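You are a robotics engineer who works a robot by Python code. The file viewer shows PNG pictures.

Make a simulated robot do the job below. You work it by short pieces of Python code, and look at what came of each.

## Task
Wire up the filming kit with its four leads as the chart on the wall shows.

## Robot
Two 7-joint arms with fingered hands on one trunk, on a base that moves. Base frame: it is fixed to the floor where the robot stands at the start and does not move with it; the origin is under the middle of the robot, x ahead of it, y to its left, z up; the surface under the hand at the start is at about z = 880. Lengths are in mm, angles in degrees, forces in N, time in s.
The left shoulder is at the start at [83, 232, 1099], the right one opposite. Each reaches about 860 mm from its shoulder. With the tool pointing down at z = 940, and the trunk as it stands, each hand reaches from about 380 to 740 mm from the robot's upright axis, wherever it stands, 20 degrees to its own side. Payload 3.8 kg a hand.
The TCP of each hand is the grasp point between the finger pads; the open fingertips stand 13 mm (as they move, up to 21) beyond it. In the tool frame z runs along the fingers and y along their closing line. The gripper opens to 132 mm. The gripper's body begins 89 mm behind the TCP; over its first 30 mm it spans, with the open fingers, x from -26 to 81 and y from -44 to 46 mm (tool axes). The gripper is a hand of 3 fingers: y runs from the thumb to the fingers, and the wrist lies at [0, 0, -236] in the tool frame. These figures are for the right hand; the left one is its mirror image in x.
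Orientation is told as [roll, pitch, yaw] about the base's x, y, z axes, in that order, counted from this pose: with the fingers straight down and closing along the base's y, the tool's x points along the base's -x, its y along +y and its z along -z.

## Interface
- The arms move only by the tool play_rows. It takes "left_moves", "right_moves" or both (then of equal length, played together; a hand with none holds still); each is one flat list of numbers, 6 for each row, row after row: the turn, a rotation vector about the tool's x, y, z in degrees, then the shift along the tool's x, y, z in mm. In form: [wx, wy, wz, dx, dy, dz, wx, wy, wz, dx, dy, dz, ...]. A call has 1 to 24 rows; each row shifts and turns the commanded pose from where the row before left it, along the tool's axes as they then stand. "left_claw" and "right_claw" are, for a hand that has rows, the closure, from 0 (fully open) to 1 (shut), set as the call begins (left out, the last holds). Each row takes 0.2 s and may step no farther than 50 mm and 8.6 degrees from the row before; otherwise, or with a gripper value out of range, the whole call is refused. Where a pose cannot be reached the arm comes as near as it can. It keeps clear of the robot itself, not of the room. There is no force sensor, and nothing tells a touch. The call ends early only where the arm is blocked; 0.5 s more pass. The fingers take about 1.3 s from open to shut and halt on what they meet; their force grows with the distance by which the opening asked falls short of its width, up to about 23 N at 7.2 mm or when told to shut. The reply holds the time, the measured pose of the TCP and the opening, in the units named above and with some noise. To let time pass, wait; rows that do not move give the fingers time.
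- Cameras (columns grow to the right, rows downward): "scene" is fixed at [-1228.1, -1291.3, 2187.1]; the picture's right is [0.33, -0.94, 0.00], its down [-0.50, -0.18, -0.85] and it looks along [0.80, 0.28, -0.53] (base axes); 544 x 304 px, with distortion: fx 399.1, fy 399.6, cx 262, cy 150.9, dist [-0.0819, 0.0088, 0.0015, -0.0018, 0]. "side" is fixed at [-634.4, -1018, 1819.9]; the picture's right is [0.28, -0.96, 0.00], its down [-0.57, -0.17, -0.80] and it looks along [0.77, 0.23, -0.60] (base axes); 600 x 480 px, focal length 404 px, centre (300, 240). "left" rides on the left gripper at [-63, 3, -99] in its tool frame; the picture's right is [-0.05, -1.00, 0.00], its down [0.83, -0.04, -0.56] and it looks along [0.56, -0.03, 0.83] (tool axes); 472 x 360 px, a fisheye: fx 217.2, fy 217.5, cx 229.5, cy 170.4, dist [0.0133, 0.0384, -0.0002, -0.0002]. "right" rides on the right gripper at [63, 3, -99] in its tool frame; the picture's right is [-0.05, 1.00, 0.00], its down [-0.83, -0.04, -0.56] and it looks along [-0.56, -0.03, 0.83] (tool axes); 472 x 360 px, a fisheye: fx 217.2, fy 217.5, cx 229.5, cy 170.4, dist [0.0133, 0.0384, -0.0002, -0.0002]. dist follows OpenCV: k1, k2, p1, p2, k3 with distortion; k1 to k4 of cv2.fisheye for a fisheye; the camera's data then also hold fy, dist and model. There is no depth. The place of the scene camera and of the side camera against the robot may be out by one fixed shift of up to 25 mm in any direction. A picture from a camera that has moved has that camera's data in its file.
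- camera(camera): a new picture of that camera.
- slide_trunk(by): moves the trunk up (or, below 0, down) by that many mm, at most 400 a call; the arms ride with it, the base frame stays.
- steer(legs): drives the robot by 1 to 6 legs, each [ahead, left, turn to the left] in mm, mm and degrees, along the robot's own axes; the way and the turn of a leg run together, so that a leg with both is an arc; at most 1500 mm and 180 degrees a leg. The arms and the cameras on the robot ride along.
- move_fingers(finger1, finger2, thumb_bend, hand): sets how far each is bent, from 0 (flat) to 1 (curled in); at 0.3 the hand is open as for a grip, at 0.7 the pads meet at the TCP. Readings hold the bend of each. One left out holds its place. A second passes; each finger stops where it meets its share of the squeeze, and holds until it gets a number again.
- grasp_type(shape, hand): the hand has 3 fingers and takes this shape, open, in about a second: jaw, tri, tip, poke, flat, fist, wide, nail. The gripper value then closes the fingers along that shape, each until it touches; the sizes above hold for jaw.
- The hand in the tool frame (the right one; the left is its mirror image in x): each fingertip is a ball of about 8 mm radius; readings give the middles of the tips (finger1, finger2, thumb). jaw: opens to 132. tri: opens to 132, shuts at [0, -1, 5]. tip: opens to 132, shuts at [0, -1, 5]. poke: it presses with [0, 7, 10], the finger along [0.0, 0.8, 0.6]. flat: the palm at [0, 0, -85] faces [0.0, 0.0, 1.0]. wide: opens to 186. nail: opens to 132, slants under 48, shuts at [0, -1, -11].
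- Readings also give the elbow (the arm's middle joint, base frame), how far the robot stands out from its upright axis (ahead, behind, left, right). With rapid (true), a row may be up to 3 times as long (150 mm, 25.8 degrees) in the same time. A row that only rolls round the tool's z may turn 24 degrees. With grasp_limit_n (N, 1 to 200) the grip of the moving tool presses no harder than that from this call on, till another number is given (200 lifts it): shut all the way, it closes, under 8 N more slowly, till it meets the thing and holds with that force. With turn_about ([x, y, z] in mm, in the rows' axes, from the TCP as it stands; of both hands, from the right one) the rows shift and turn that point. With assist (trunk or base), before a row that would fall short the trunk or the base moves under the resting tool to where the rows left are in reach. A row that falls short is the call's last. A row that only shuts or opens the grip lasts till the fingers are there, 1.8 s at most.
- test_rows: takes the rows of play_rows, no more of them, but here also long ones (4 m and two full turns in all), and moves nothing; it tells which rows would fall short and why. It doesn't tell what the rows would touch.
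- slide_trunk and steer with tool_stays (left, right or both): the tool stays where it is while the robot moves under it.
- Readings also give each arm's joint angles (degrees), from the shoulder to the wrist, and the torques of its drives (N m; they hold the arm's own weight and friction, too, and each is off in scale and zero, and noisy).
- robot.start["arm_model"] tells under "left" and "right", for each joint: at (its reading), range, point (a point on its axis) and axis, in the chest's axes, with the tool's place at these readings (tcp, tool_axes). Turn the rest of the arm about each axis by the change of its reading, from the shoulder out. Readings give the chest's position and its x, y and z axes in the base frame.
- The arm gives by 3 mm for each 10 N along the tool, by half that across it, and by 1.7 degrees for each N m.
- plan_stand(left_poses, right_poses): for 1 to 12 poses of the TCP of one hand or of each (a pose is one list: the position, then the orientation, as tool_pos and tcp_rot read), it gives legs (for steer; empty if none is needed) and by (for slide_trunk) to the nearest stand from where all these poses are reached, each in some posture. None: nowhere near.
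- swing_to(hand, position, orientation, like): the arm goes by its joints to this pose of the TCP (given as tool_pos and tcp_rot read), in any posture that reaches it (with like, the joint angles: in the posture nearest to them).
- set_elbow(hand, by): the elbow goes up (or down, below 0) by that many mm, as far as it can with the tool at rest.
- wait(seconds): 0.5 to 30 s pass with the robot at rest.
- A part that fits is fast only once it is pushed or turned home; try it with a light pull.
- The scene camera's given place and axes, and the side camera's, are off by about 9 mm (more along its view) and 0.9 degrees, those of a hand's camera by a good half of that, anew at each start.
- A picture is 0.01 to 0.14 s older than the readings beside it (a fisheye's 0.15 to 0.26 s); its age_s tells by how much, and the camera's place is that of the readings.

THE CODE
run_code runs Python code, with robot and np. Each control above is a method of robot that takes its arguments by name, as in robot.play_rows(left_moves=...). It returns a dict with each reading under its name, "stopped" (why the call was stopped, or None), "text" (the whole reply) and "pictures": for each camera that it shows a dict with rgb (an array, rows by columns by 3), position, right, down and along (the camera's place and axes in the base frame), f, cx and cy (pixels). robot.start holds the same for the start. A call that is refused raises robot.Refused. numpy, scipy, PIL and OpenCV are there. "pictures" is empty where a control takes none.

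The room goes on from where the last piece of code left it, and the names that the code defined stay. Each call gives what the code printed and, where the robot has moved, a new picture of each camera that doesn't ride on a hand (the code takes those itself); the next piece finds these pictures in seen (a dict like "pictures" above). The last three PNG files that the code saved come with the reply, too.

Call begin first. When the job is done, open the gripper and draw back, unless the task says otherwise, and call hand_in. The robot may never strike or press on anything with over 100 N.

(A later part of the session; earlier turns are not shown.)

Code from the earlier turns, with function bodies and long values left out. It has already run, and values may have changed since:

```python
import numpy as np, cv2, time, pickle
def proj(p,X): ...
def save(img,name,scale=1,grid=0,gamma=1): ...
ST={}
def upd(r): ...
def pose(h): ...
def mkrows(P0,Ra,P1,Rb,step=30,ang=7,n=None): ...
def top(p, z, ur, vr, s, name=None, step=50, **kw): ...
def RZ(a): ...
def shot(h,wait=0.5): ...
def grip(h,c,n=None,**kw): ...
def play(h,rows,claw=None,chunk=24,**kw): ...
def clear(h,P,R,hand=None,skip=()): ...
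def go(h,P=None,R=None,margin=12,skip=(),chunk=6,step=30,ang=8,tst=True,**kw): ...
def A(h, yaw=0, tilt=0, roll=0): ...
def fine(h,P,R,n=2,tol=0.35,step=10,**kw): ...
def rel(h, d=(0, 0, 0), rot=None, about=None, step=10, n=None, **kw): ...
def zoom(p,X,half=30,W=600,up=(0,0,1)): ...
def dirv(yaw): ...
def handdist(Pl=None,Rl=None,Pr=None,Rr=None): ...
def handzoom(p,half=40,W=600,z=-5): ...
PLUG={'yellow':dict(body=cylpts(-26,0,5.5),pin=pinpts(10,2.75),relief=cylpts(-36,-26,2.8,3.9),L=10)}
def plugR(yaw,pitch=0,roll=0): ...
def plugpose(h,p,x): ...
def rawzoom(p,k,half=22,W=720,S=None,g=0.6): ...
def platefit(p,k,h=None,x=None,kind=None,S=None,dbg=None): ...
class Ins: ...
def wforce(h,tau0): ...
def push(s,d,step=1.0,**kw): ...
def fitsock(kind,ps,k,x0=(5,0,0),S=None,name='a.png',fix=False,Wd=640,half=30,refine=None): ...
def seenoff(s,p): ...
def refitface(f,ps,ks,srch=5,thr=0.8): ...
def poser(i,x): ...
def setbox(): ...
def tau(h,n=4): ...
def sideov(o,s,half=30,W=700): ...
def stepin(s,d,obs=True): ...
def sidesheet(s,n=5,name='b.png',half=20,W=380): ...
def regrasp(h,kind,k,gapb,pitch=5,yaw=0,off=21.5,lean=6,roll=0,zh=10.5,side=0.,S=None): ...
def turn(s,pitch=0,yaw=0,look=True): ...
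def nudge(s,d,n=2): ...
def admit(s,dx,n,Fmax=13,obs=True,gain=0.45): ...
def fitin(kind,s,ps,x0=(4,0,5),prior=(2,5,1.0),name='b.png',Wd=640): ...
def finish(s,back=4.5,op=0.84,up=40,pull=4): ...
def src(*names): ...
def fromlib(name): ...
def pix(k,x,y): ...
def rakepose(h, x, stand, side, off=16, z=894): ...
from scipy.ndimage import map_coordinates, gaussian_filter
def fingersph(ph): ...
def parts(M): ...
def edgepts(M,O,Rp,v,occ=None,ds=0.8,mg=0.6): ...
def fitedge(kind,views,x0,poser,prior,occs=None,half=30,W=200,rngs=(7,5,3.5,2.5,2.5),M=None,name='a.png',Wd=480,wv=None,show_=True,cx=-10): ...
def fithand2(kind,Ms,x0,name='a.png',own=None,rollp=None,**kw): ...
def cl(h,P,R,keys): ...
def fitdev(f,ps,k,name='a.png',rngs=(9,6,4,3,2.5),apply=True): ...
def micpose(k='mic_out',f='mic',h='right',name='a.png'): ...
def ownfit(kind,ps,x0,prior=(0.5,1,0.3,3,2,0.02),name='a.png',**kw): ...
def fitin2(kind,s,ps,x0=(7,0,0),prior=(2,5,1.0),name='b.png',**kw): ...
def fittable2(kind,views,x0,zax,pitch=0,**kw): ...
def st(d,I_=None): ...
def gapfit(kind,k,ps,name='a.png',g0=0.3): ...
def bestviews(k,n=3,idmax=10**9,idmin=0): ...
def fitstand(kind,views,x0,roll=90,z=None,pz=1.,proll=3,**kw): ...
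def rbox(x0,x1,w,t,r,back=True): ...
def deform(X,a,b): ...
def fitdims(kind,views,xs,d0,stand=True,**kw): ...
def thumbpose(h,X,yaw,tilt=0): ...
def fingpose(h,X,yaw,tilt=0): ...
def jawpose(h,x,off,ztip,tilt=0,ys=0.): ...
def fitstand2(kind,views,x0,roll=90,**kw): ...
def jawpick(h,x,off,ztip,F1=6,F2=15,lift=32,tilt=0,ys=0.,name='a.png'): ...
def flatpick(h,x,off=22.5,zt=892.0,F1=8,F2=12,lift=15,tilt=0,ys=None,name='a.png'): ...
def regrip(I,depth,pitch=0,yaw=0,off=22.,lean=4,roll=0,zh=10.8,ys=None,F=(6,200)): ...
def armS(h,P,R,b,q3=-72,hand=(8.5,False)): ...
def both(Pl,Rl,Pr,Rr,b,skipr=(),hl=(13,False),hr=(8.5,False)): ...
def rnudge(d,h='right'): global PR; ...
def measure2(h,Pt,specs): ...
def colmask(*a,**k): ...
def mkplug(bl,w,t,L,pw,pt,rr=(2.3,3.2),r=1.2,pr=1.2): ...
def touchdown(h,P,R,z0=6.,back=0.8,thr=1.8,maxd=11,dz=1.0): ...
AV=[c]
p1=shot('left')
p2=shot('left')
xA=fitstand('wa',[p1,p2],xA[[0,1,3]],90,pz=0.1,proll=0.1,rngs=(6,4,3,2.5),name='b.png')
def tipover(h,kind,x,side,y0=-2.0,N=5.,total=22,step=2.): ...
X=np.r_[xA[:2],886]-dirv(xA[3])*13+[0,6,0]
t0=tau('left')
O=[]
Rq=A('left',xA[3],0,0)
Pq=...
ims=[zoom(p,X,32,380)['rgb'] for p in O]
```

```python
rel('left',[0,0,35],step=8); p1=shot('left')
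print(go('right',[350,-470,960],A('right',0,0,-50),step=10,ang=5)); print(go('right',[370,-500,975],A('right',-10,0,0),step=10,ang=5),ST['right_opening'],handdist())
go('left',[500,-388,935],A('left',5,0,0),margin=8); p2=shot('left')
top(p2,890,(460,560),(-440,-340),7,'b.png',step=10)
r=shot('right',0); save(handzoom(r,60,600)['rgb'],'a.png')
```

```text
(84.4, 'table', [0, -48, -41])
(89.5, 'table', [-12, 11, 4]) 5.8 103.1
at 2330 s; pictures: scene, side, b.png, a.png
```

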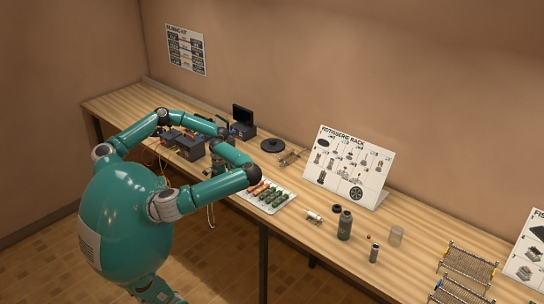

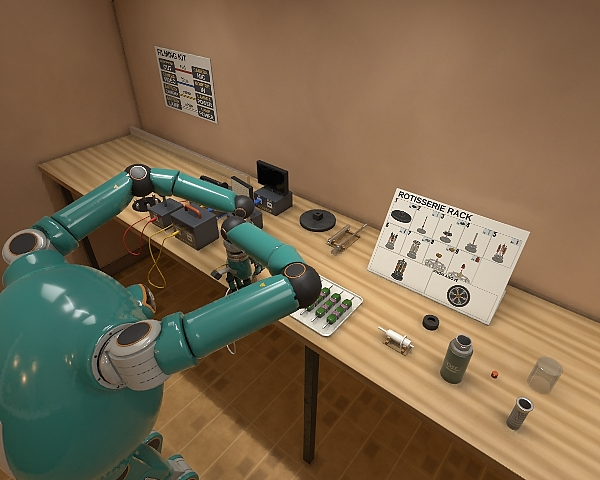

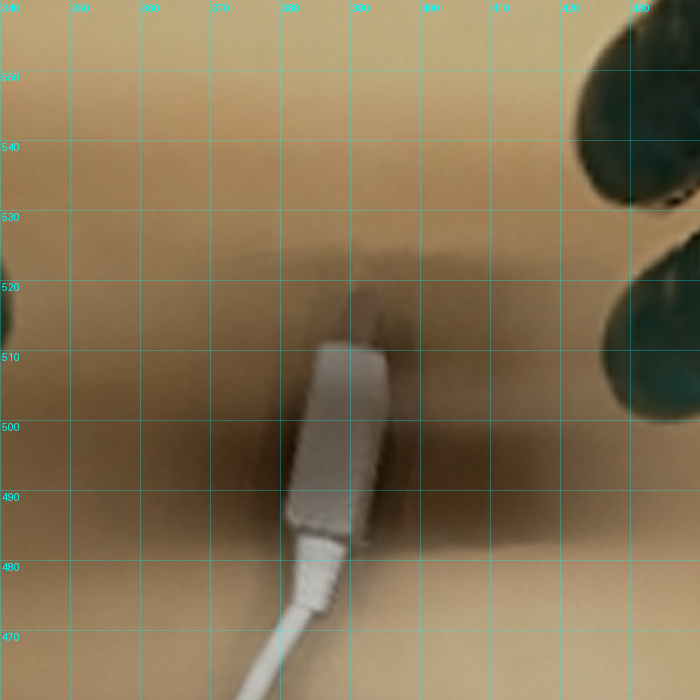

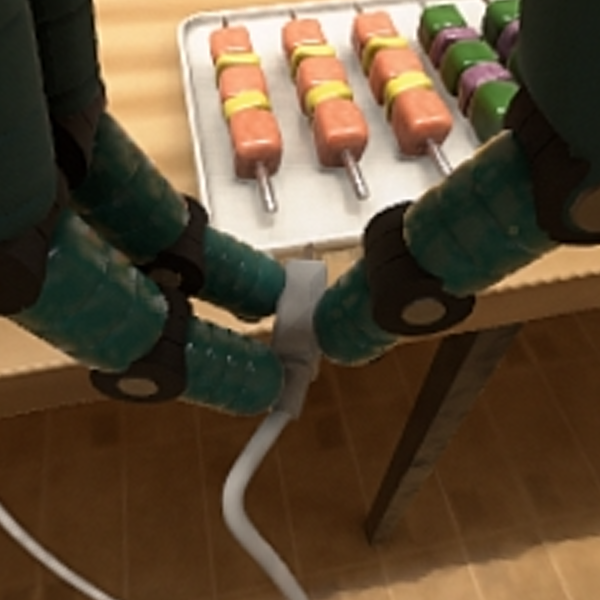

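```python
go('right',[365,-545,975],A('right',-10,0,0),step=10)
p2=shot('left')
xA=fitstand('wa',[p2],[507.5,-390.3,-10],90,pz=0.1,proll=0.1,rngs=(5,4,3,2.5),name='b.png')
def tipover(h,kind,x,side,which='thumb',y0=-6.5,N=5.,total=22,step=2.):
    w,t=PLUG[kind]['_w'],PLUG[kind]['_t']; yw=x[3]; R=A(h,yw,0,0); tips=np.array(ST[h+'_fingertips'])
    W_=tips@R.T; i=2 if which=='thumb' else int(np.argmin(W_[:2]@dirv(yw))); y=RZ(yw)@[0,side,0]
    e=max(abs(y0)-(t/2-1.2),0); drop=9.4-np.sqrt(9.4**2-e**2)
    C=np.r_[x[:2],0]-dirv(yw)*13+y*y0+[0,0,880+w+8.4-drop]; P=C-W_[i]
    print(clear(h,P,R,skip=('table',)),handdist(**({'Pl':P+y*total,'Rl':R} if h=='left' else {'Pr':P+y*total,'Rr':R})))
    go(h,P+[0,0,14],R,margin=6)
    a,t0=touchdown(h,P,R,z0=3,back=0.0,thr=N-1,maxd=7,dz=0.9)
    Q=a['toolf'][0].copy(); out=[a]; prev=np.zeros(3); f=wforce(h,t0); dy=0; dz=0
    while dy<total:
        dy+=step; dz+=float(np.clip((-f[2]-N)*0.35,-1.8,1.0)); dz=max(dz,t-w-1.5+drop)
        nxt=y*dy+[0,0,dz]; play(h,mkrows(Q+prev,R,Q+nxt,R,1.5,1.0)); prev=nxt; out.append(shot(h)); f=wforce(h,t0); print(round(dy,1),round(dz,1),f.round(1))
    return out
O=tipover('left','wa',xA,-1,total=18)
X=np.r_[xA[:2],886]-dirv(xA[3])*13+[0,-6,0]
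ims=[zoom(p,X,32,380)['rgb'] for p in O]
save(np.vstack([np.hstack(ims[:5]),np.hstack(ims[5:10])]),'a.png')
```

```text
wa [ 508.51 -388.96  888.     -8.45    1.12   90.  ]
(15.8, 'skew', [12, 47, -13]) 48.9
touch after 7.200000000000001 F [-1.  -1.5 -4.8] read [ 491.9 -415.6  906.6]
   now [ 492.1 -416.1  906.7] aim [ 491.4 -418.1  908.8] [-0.9 -1.5 -4.9]
2.0 -0.0 [ 0.5 -2.9 -5.6]
4.0 0.2 [-0.3 -1.3 -4. ]
6.0 -0.2 [-0.7 -1.5 -3.4]
8.0 -0.7 [-0.2 -3.9 -7.2]
10.0 0.0 [-0.2 -1.6 -5. ]
12.0 0.0 [-0.4 -2.1 -4.6]
14.0 -0.1 [0.2 0.2 0.2]
16.0 -1.9 [0.1 0.  0.2]
18.0 -3.7 [-0.4 -1.3 -2.9]
at 2358 s; pictures: scene, side, b.png, a.png
```

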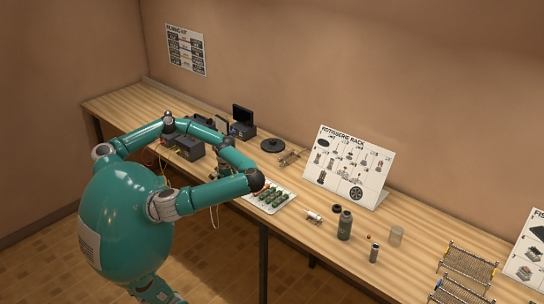

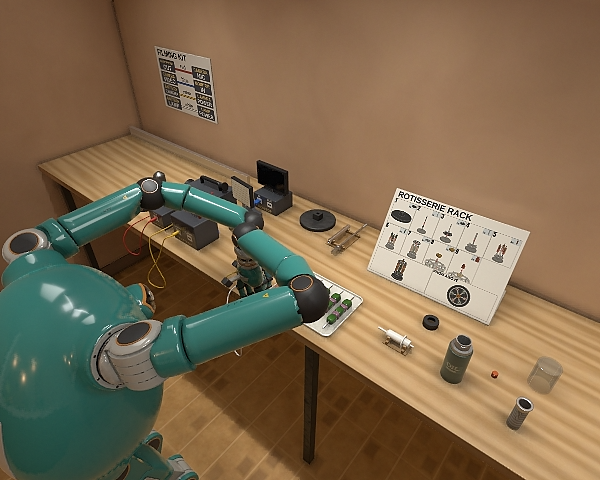

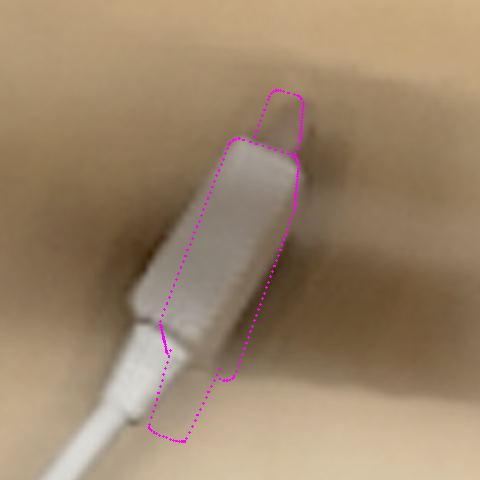

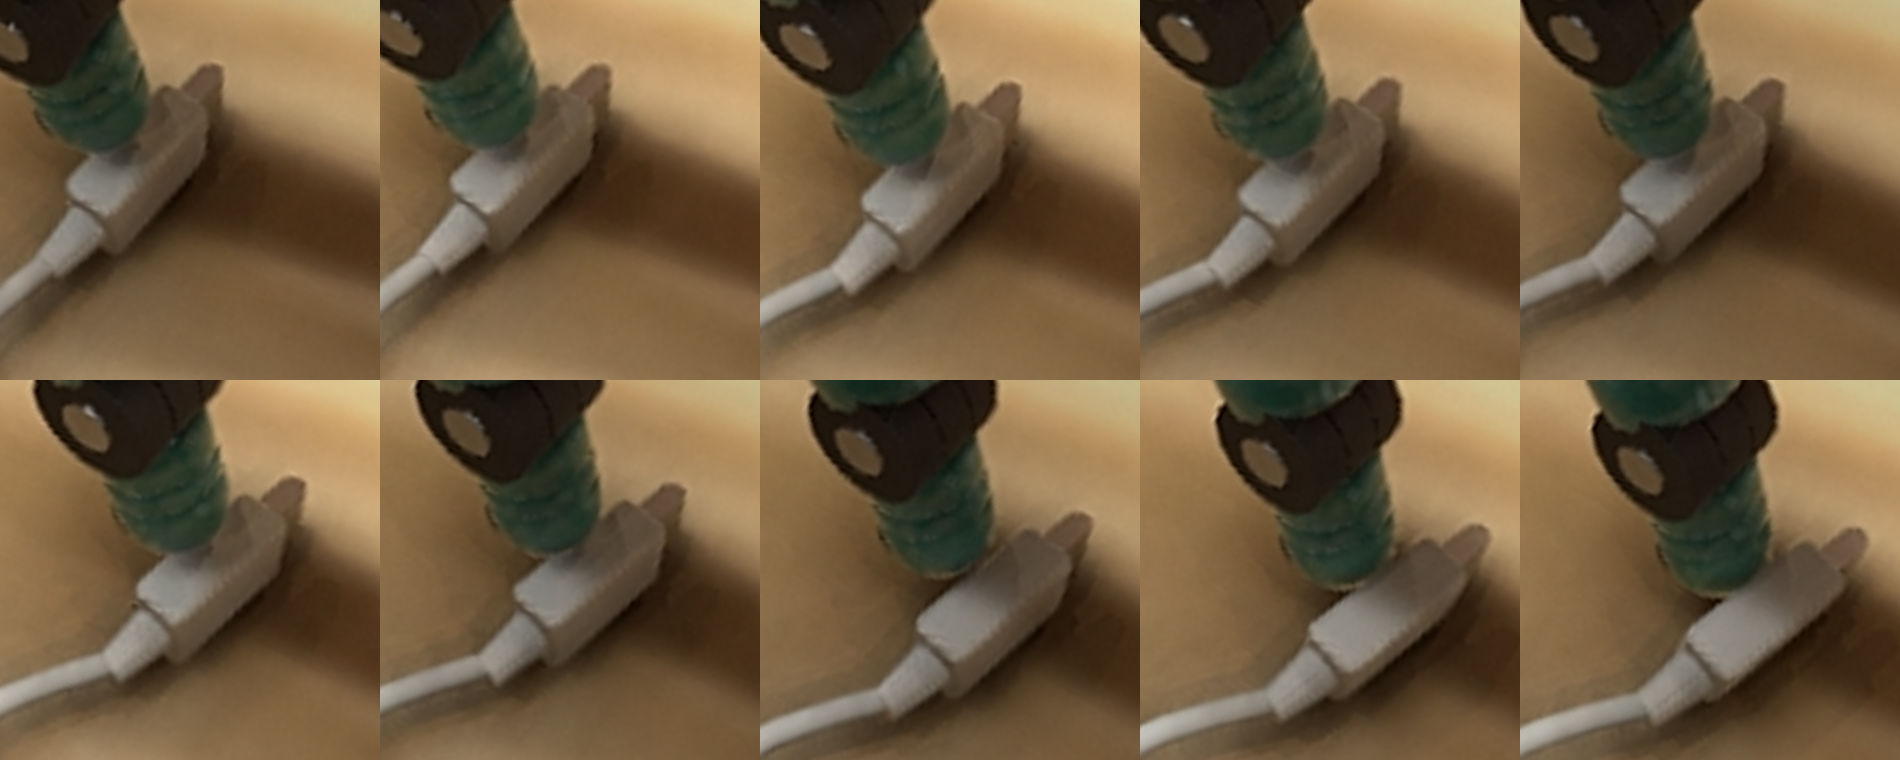

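```python
O=[O[-1]]; Pq=O[0]['toolf'][0].copy(); Rq=A('left',xA[3],0,0); y=RZ(xA[3])@[0,-1,0]
rel('left',[0,0,0.01],step=1); t0=tau('left')
for dy,dz in [(1.0,-1.2),(1.0,-1.2),(1.0,-1.2),(1.0,-1.2)]:
    d=y*dy+[0,0,dz]; play('left',mkrows(Pq,Rq,Pq+d,Rq,1.5,1)); Pq=Pq+d; O.append(shot('left')); f=wforce('left',t0); print(O[-1]['toolf'][0].round(1),f.round(1),clear('left',*O[-1]['toolf'],skip=('table',)))
    if f[2]<-7: break
X2=X+[0,-12,0]
save(np.hstack([zoom(p,X2,32,380)['rgb'] for p in O]),'a.png')
```

```text
[ 491.2 -434.4  899.8] [-0.4 -0.6 -0.9] (-2.2, 'skew', [12, 48, -14])
[ 489.5 -434.7  900.8] [ 0.2 -2.  -3.8] (-2.2, 'skew', [12, 47, -13])
[ 489.5 -434.9  900.5] [ 0.5 -3.8 -6. ] (-2.4, 'skew', [12, 47, -13])
[ 489.4 -436.9  899.1] [ 0.2 -0.7 -4.3] (-5.0, 'skew', [12, 48, -14])
at 2366 s; pictures: scene, side, a.png
```

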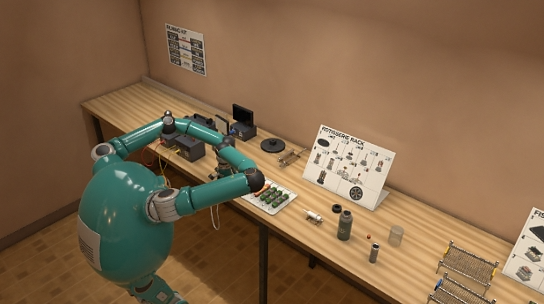

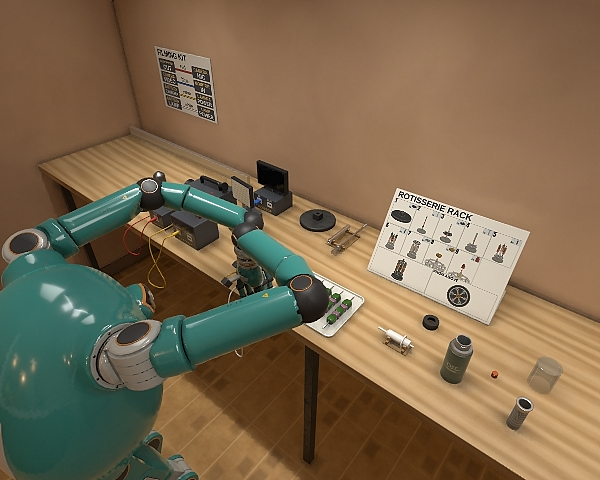

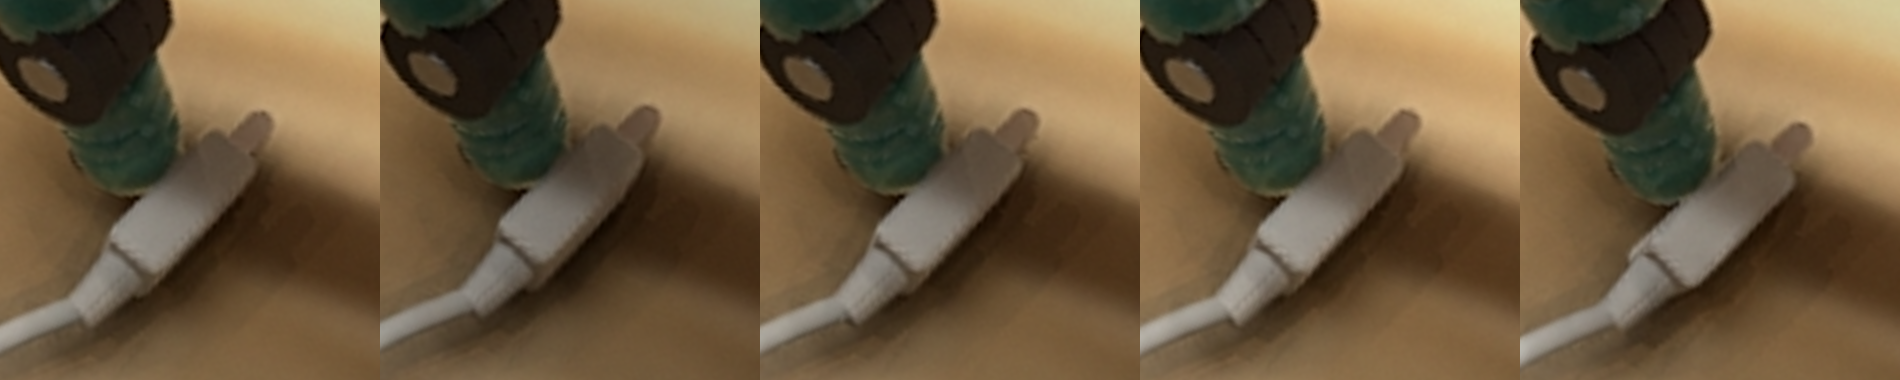

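```python
p=shot('left',0); r=shot('right',0)
save(np.hstack([handzoom(p,90,800)['rgb'],zoom(r,np.array([490,-470,895.]),70,800)['rgb']]),'a.png',gamma=0.7)
```

```text
at 2366 s; pictures: a.png
```

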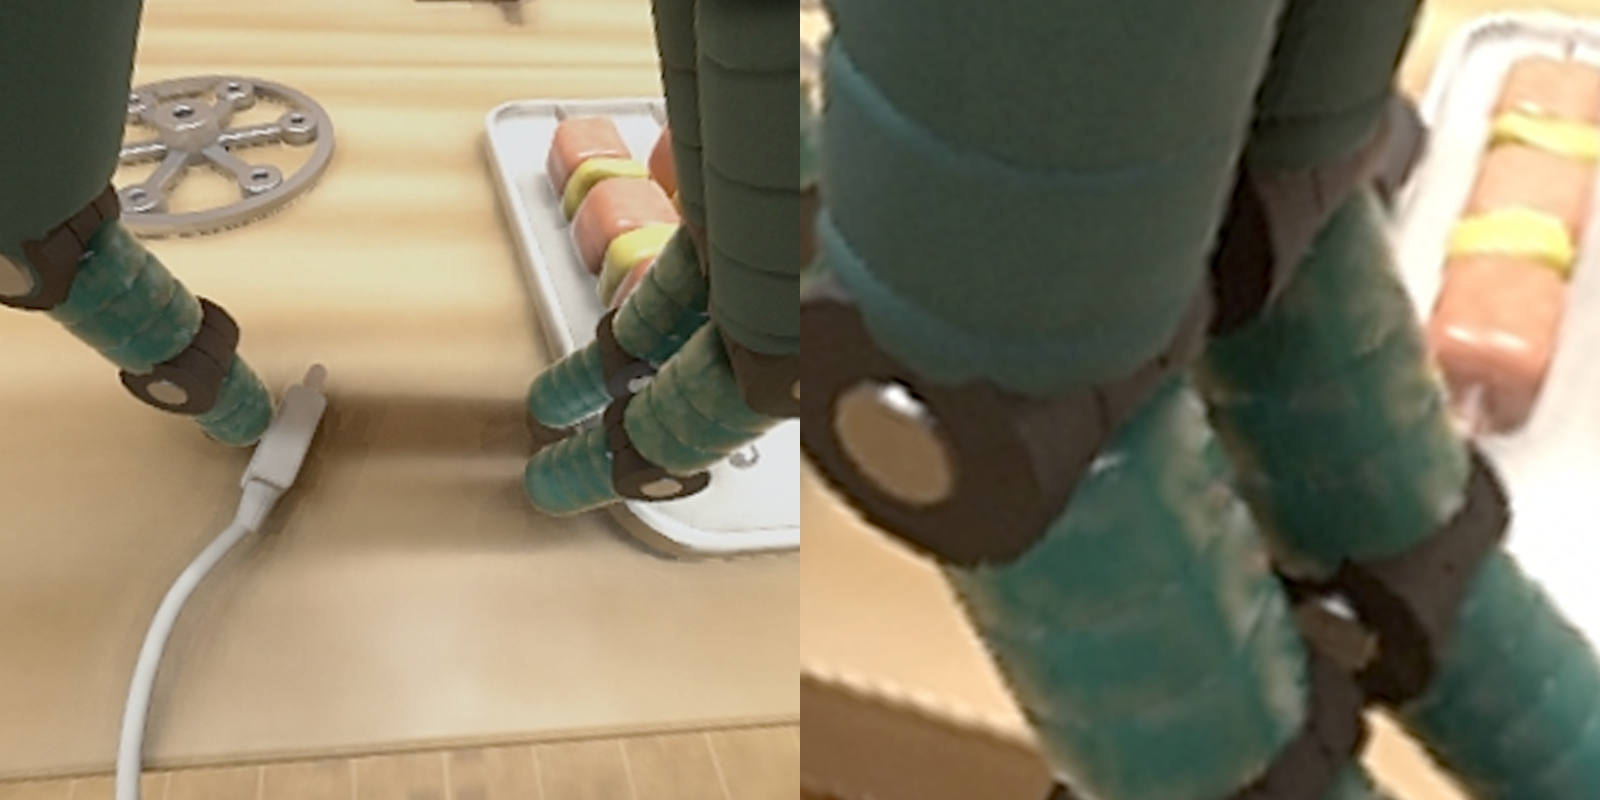

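```python
rel('left',[0,4,30],step=6); p=shot('left')
go('left',[500,-330,1020],A('left',0,0,0),margin=2)
FT={}
for b in (0.45,0.5,0.55,0.6,0.65,0.7,0.75,0.8,0.85,0.9):
    upd(robot.move_fingers(finger1=b,finger2=b,thumb_bend=0.3,hand='left')); t=np.array(ST['left_fingertips']); FT[('f',b)]=t[:2].mean(0); print('fingers',b,t[:2].mean(0).round(1),ST['left_bend'])
upd(robot.move_fingers(finger1=0.3,finger2=0.3,hand='left'))
for b in (0.45,0.55,0.65,0.7,0.75,0.8,0.85,0.9):
    upd(robot.move_fingers(thumb_bend=b,hand='left')); t=np.array(ST['left_fingertips']); FT[('t',b)]=t[2]; print('thumb',b,t[2].round(1))
for s in ('tip','tri'):
    upd(robot.grasp_type(shape=s,hand='left')); grip('left',0.9); print(s,ST['left_fingertips'])
upd(robot.grasp_type(shape='jaw',hand='left'))
q=shot('left'); top(q,886,(420,680),(-640,-330),3,'a.png')
```

```text
move off by [-2.8  1.  -0.9] 0.3
fingers 0.45 [ 0.2 48.1  6.1] [0.45, 0.45, 0.53]
fingers 0.5 [ 0.  42.   6.4] [0.49, 0.49, 0.33]
fingers 0.55 [-0.2 33.   6.3] [0.55, 0.55, 0.29]
fingers 0.6 [ 0.4 25.   5.1] [0.6, 0.6, 0.23]
fingers 0.65 [-0.4 16.8  4.9] [0.65, 0.65, 0.3]
fingers 0.7 [-0.   8.8  5. ] [0.7, 0.7, 0.3]
fingers 0.75 [ 0.1 -0.8 -1. ] [0.75, 0.75, 0.3]
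fingers 0.8 [ 0.1 -7.9 -8.9] [0.8, 0.8, 0.23]
fingers 0.85 [  0.1 -13.4 -17. ] [0.85, 0.85, 0.27]
fingers 0.9 [  0.1 -17.6 -24.8] [0.9, 0.9, 0.31]
thumb 0.45 [ -0.2 -58.4   5.2]
thumb 0.55 [  0.3 -34.1   3.4]
thumb 0.65 [ -0.7 -17.1   4.2]
thumb 0.7 [-0.3 -8.8  5.8]
thumb 0.75 [-0.1  0.4  0.4]
thumb 0.8 [ 0.3  7.7 -6.3]
thumb 0.85 [ -0.3  12.8 -10.6]
thumb 0.9 [ -0.2  19.6 -19. ]
tip [[-12.3, 12.3, 3.8], [12.4, 13.0, 3.8], [0.5, -14.3, 2.9]]
tri [[-11.9, 13.7, 5.5], [11.9, 13.4, 5.1], [-0.1, -15.6, 3.8]]
at 2399 s; pictures: scene, side, a.png
```

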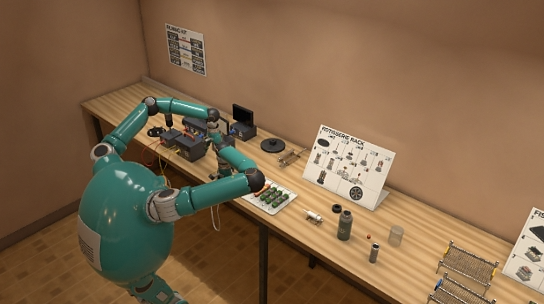

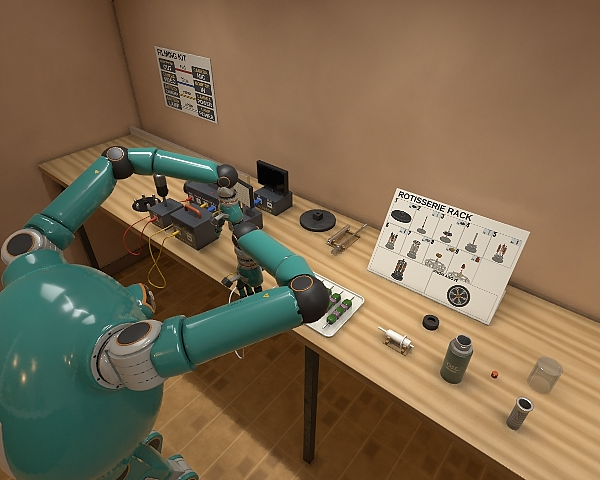

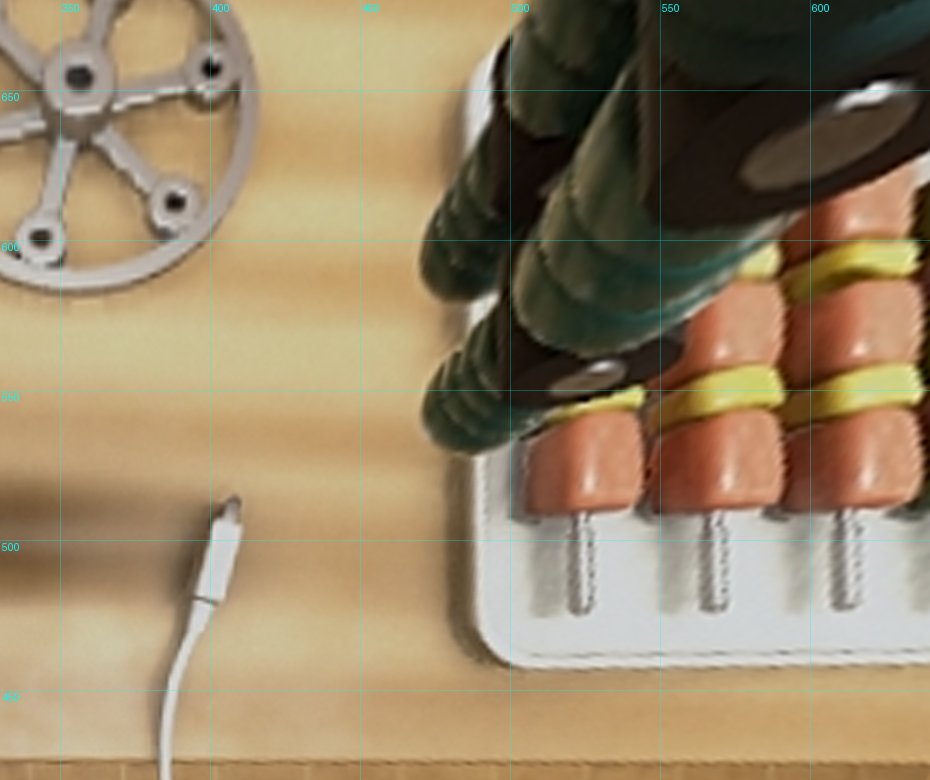

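```python
grip('left',0.8)
go('left',[490,-400,945],A('left',-15,0,0),margin=8); p1=shot('left')
top(p1,896,(450,550),(-455,-355),7,'b.png',step=10)
go('left',[487,-400,922],A('left',-15,0,0),margin=8); p2=shot('left')
def fitauto(kind,views,x0,roll=90,sr=4.,name='a.png'):
    # coarse search on the top face's brightness/colour, then the edge fit
    M=PLUG[kind]; hgt=M['_w'] if abs(roll)>45 else M['_t']; wid=M['_t'] if abs(roll)>45 else M['_w']; p=views[-1]
    img=p['rgb'].astype(float); sat=gaussian_filter(img[...,2]/(img[...,0]+5),0.5)
    def val(X): uv=np.array(proj(p,X)).reshape(-1,2); return map_coordinates(sat,[uv[:,1],uv[:,0]],order=1)
    gx=np.linspace(-24.5,-1.5,12); I_=np.array([[a,b] for a in gx for b in (-wid/2+1.2,0,wid/2-1.2)])
    O_=np.array([[a,b] for a in gx for b in (-wid/2-1.8,wid/2+1.8)]+[[2.,b] for b in(-wid/2+1,wid/2-1,-wid/2+1.5,wid/2-1.5)]*3)
    best=None
    for du in np.arange(-sr,sr+.1,1.):
        for dv in np.arange(-sr,sr+.1,1.):
            for dy in np.arange(-12,12.1,3):
                Q=RZ(x0[2]+dy)[:2,:2]; c=np.array([x0[0]+du,x0[1]+dv])
                f=lambda Z:val(np.c_[c+Z@Q.T,np.full(len(Z),880+hgt)])
                s=f(I_).mean()-f(O_).mean()
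                if best is None or s>best[0]: best=(s,c[0],c[1],x0[2]+dy)
    print('coarse',np.round(best,2))
    x=fitedge(kind,views,[best[1],best[2],best[3]],lambda i,x:(np.array([x[0],x[1],880+hgt/2]),plugR(x[2],0,roll)),[2,2,5],[fingersph(q) for q in views],rngs=(3,2.5,2.5),name=name)
    print(kind,x.round(2)); return np.array([x[0],x[1],880+hgt/2,x[2],0,roll])
xA=fitauto('wa',[p1,p2],[503,-405,-15],sr=6)
```

```text
coarse [   0.31  497.   -402.    -12.  ]
wa [ 496.88 -401.86  -11.17]
at 2405 s; pictures: scene, side, b.png, a.png
```

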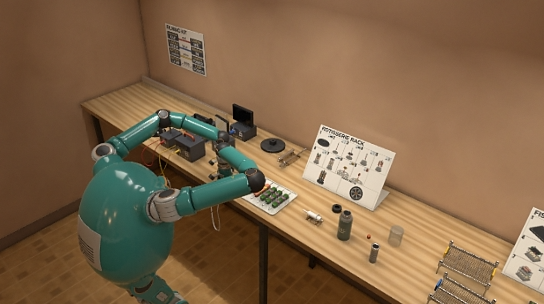

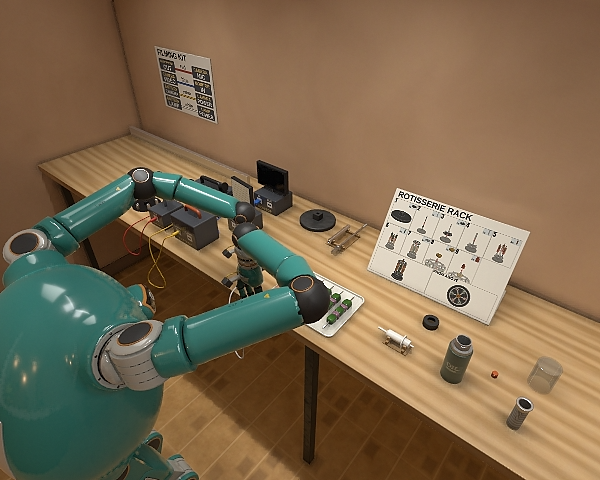

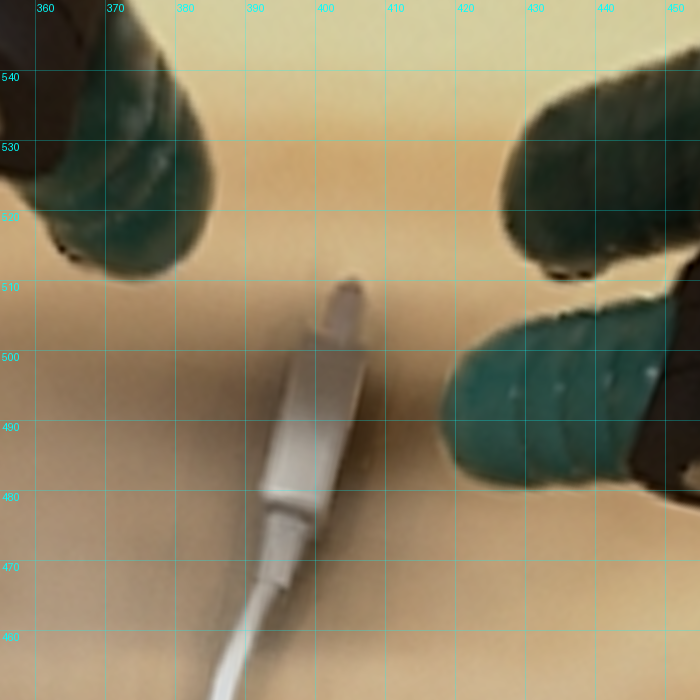

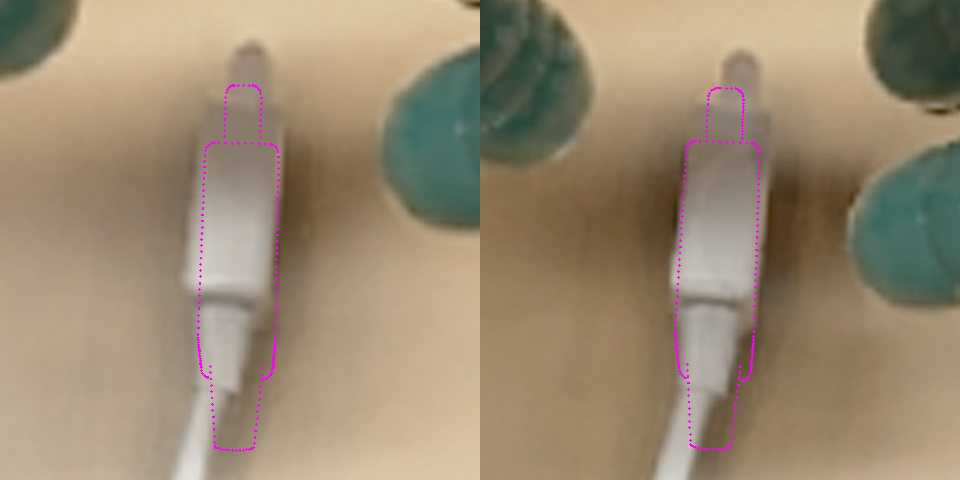

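```python
def fitw(kind,views,x0,roll=90,name='b.png',rngs=(3,2.5,2.5)):
    M=PLUG[kind]; hgt=M['_w'] if abs(roll)>45 else M['_t']
    x=fitedge(kind,views,list(x0),lambda i,x:(np.array([x[0],x[1],880+hgt/2]),plugR(x[2],0,roll)),[2,2,5],[fingersph(q) for q in views],rngs=rngs,name=name)
    print(kind,x.round(2)); return np.array([x[0],x[1],880+hgt/2,x[2],0,roll])
xA=fitw('wa',[p1,p2],[502.5,-403,-13.5])
d=jawpick('left',xA,19.5,890.3,lift=8,F2=10)
P,R=pose('left')
go('left',[505,-320,903],A('left',0,0,0),margin=2,skip=('table',),step=8)
```

```text
wa [ 502.1  -403.83  -16.01]
(36.0, 'skew', [12, 49, -42])
down [ 1.1 -0.   0.5]
shut 6.5 [[-11.8, 9.8, 5.4], [11.6, 13.0, 5.2], [-0.7, -10.9, 3.3]]
firm 5.5 [[-11.8, 9.8, 5.4], [11.4, 11.9, 5.0], [-0.4, -10.0, 3.6]]
move off by [-1.1  1.3  2.6] 0.4
at 2416 s; pictures: scene, side, b.png, a.png
```

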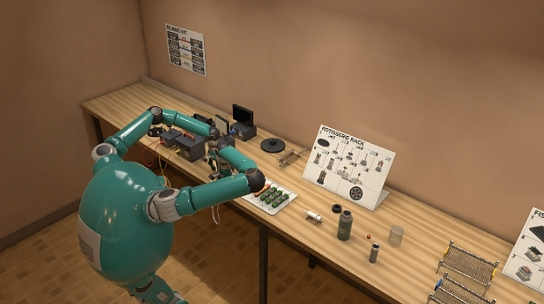

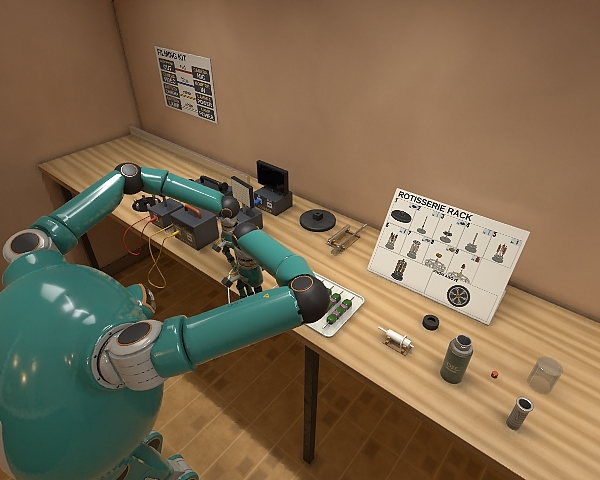

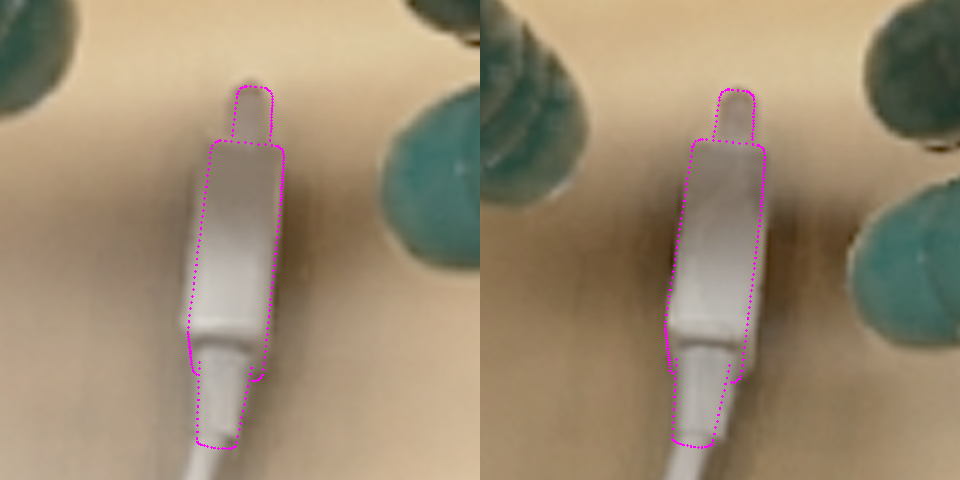

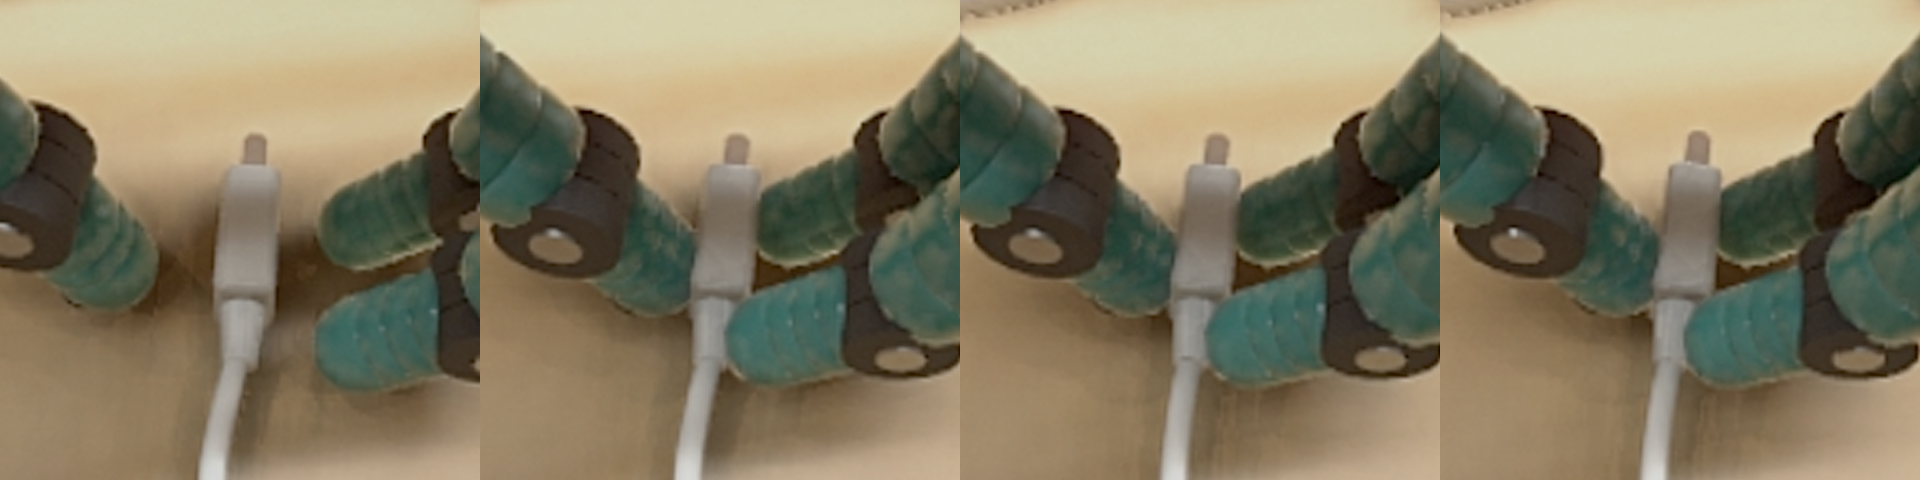

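```python
go('right',[365,-500,975],A('right',-10,0,0),step=10)
fine('left',[505,-320,895.8],A('left',0,0,0),n=2,step=4); grip('left',0.72); rel('left',[0,0,26],step=6); p1=shot('left')
xA=fitw('wa',[p1],[524.5,-320,0],rngs=(5,4,3,2.5))
O=tipover('left','wa',xA,-1,y0=-1.5,N=6,total=10)
X=np.r_[xA[:2],886]-dirv(xA[3])*13+[0,-5,0]
save(np.hstack([zoom(p,X,30,320)['rgb'] for p in O]),'a.png')
```

```text
wa [ 522.52 -319.96   -1.08]
(56.6, 'wheel', [12, 27, 4]) 81.7
touch after 4.5 F [ 0.4 -0.9 -5.2] read [ 508.8 -346.3  908.7]
   now [ 508.3 -346.9  908.4] aim [ 508.8 -346.4  908.4] [ 0.5 -1.3 -5.2]
2.0 -0.3 [ 0.8 -2.  -4.1]
4.0 -0.9 [-0.5 -0.8 -4.2]
6.0 -1.6 [-1.  -1.6 -6.2]
8.0 -1.5 [-0.8 -2.7 -4.5]
10.0 -2.0 [-0.1 -3.3 -7.8]
at 2442 s; pictures: scene, side, b.png, a.png
```

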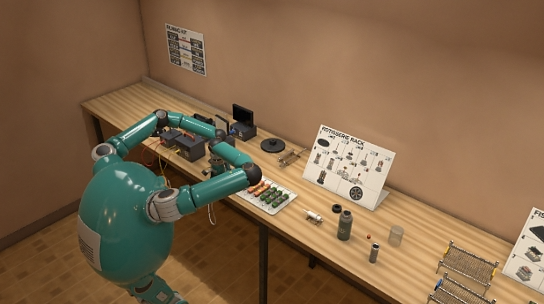

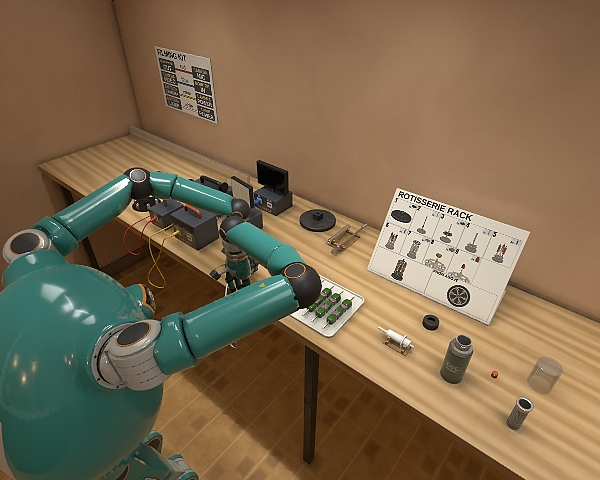

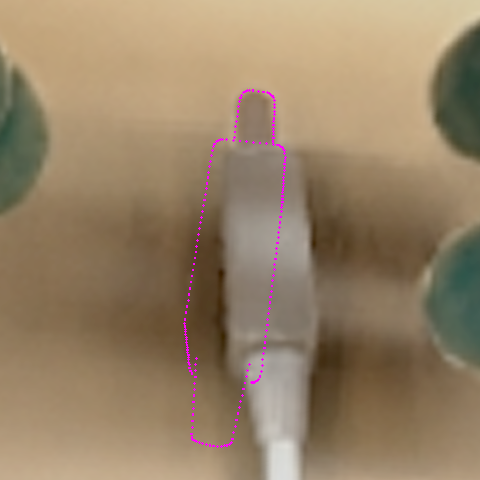

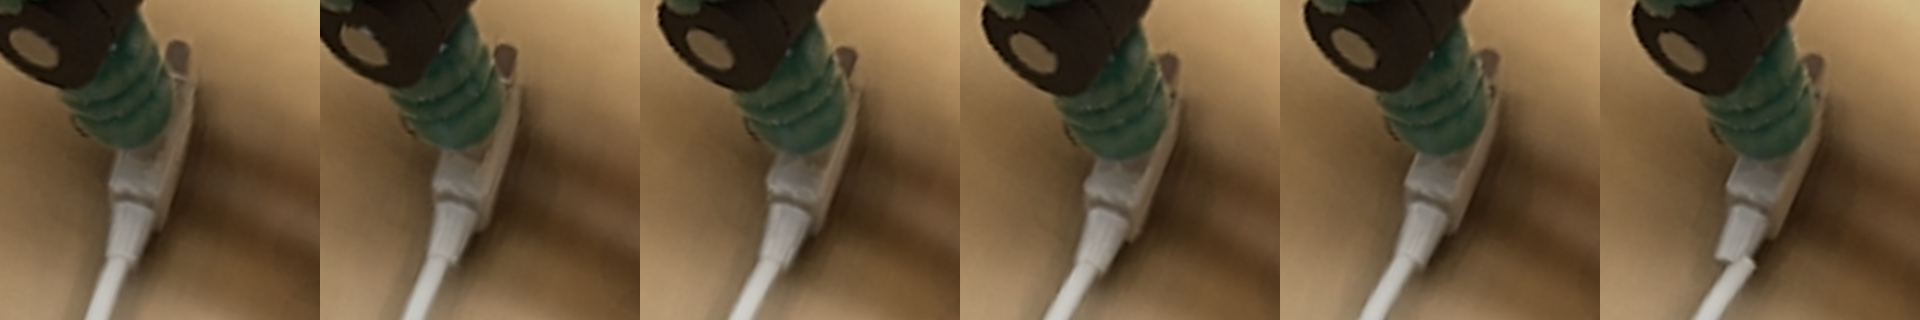

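```python
rel('left',[0,0,8],step=3); rel('left',[0,0,18],step=6)
go('left',[520,-330,935],A('left',0,0,0),margin=8); p1=shot('left',1.0)
top(p1,896,(480,550),(-365,-295),11,'b.png',step=5)
```

```text
at 2446 s; pictures: scene, side, b.png
```

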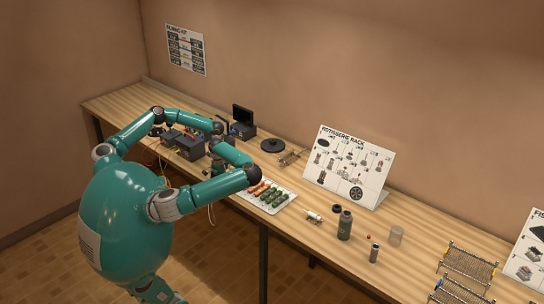

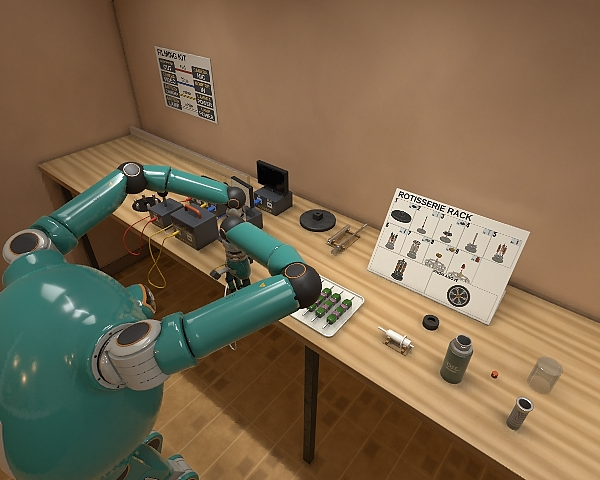

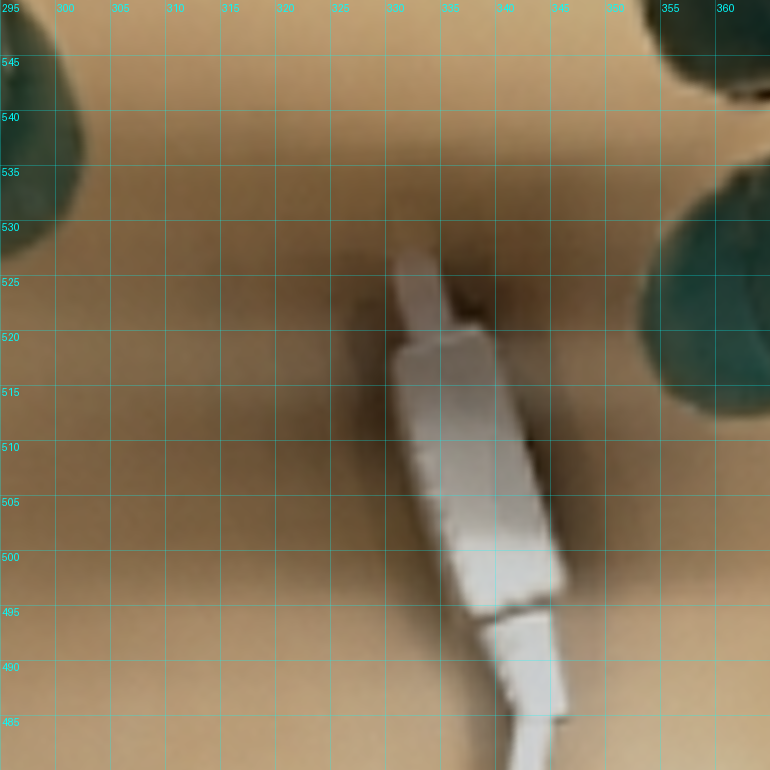

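```python
xA=np.array([519.8,-335.0,888,16.5,0,90])
O=tipover('left','wa',xA,-1,y0=0.8,N=5,total=8)
X=np.r_[xA[:2],886]-dirv(xA[3])*13+[0,-5,0]
save(np.hstack([zoom(p,X,28,380)['rgb'] for p in O]),'a.png',gamma=0.7)
```

```text
(44.8, 'wheel', [12, 27, 4]) 62.7
touch after 2.7 F [ 0.2 -0.2 -4.5] read [ 515.9 -366.4  910.8]
   now [ 515.6 -365.6  909.4] aim [ 515.6 -366.6  908.3] [ 0.1 -0.1 -3.5]
2.0 -0.5 [-0.1 -1.4 -6.4]
4.0 -0.0 [ 0.6 -1.1 -4.8]
6.0 -0.1 [-0.  -0.2 -5.7]
8.0 0.1 [ 0.6 -0.7 -6.5]
at 2462 s; pictures: scene, side, a.png
```

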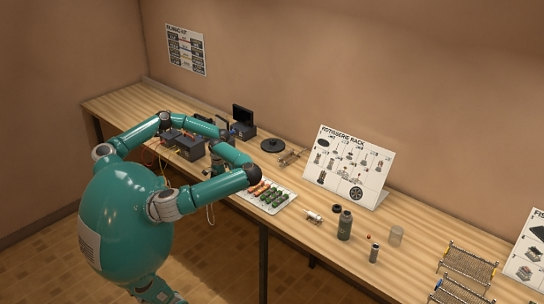

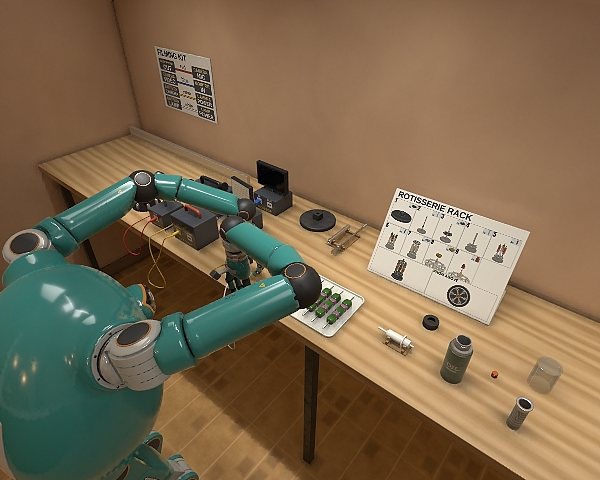

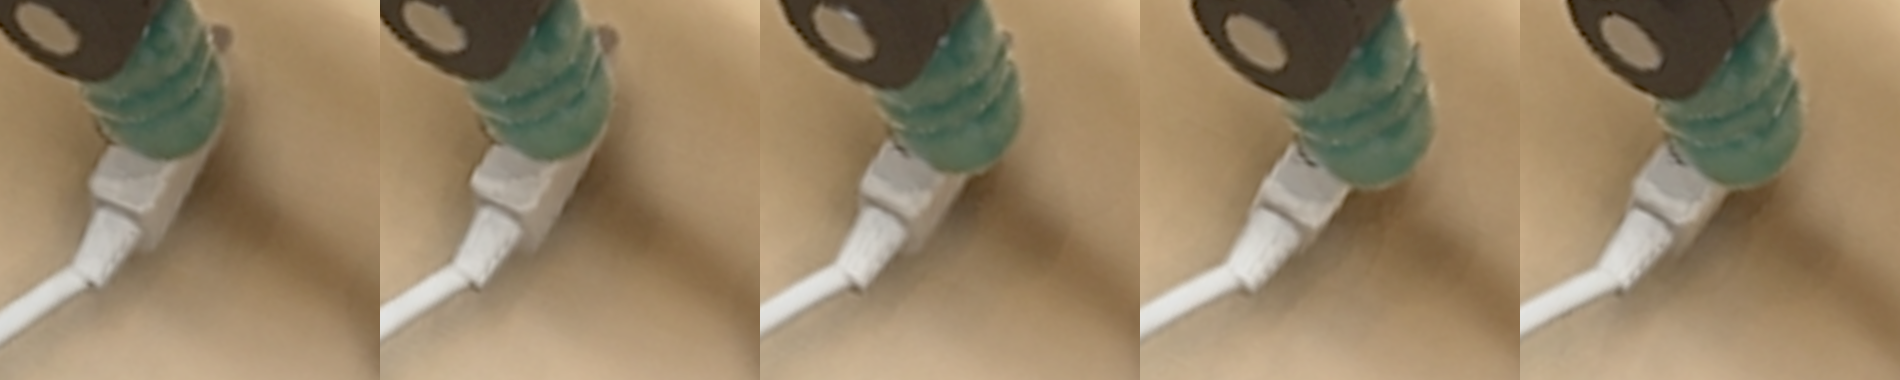

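```python
Rq=A('left',xA[3],0,0); y=RZ(xA[3])@[0,-1,0]; Pq=O[-1]['toolf'][0].copy(); O=[O[-1]]
tq=tau('left'); fb=np.array([0.6,-0.7,-6.5])
for dy,dz in [(2,0),(2,-0.5),(1.5,-1.0),(1.0,-1.5)]:
    d=y*dy+[0,0,dz]; play('left',mkrows(Pq,Rq,Pq+d,Rq,1.5,1)); Pq=Pq+d; O.append(shot('left')); f=wforce('left',tq)+fb; print(O[-1]['toolf'][0].round(1),f.round(1))
    if f[2]<-12: break
save(np.hstack([zoom(p,X+[0,-4,0],28,380)['rgb'] for p in O]),'a.png',gamma=0.7)
```

```text
[ 518.5 -377.4  909.1] [ 0.1  0.5 -4.7]
[ 518.9 -378.9  909. ] [ 0.8  0.9 -4.6]
[ 519.5 -378.7  905.9] [ 0.8 -0.1 -0.9]
[ 520.  -380.1  904.9] [ 1.  -0.1 -0.3]
at 2470 s; pictures: scene, side, a.png
```

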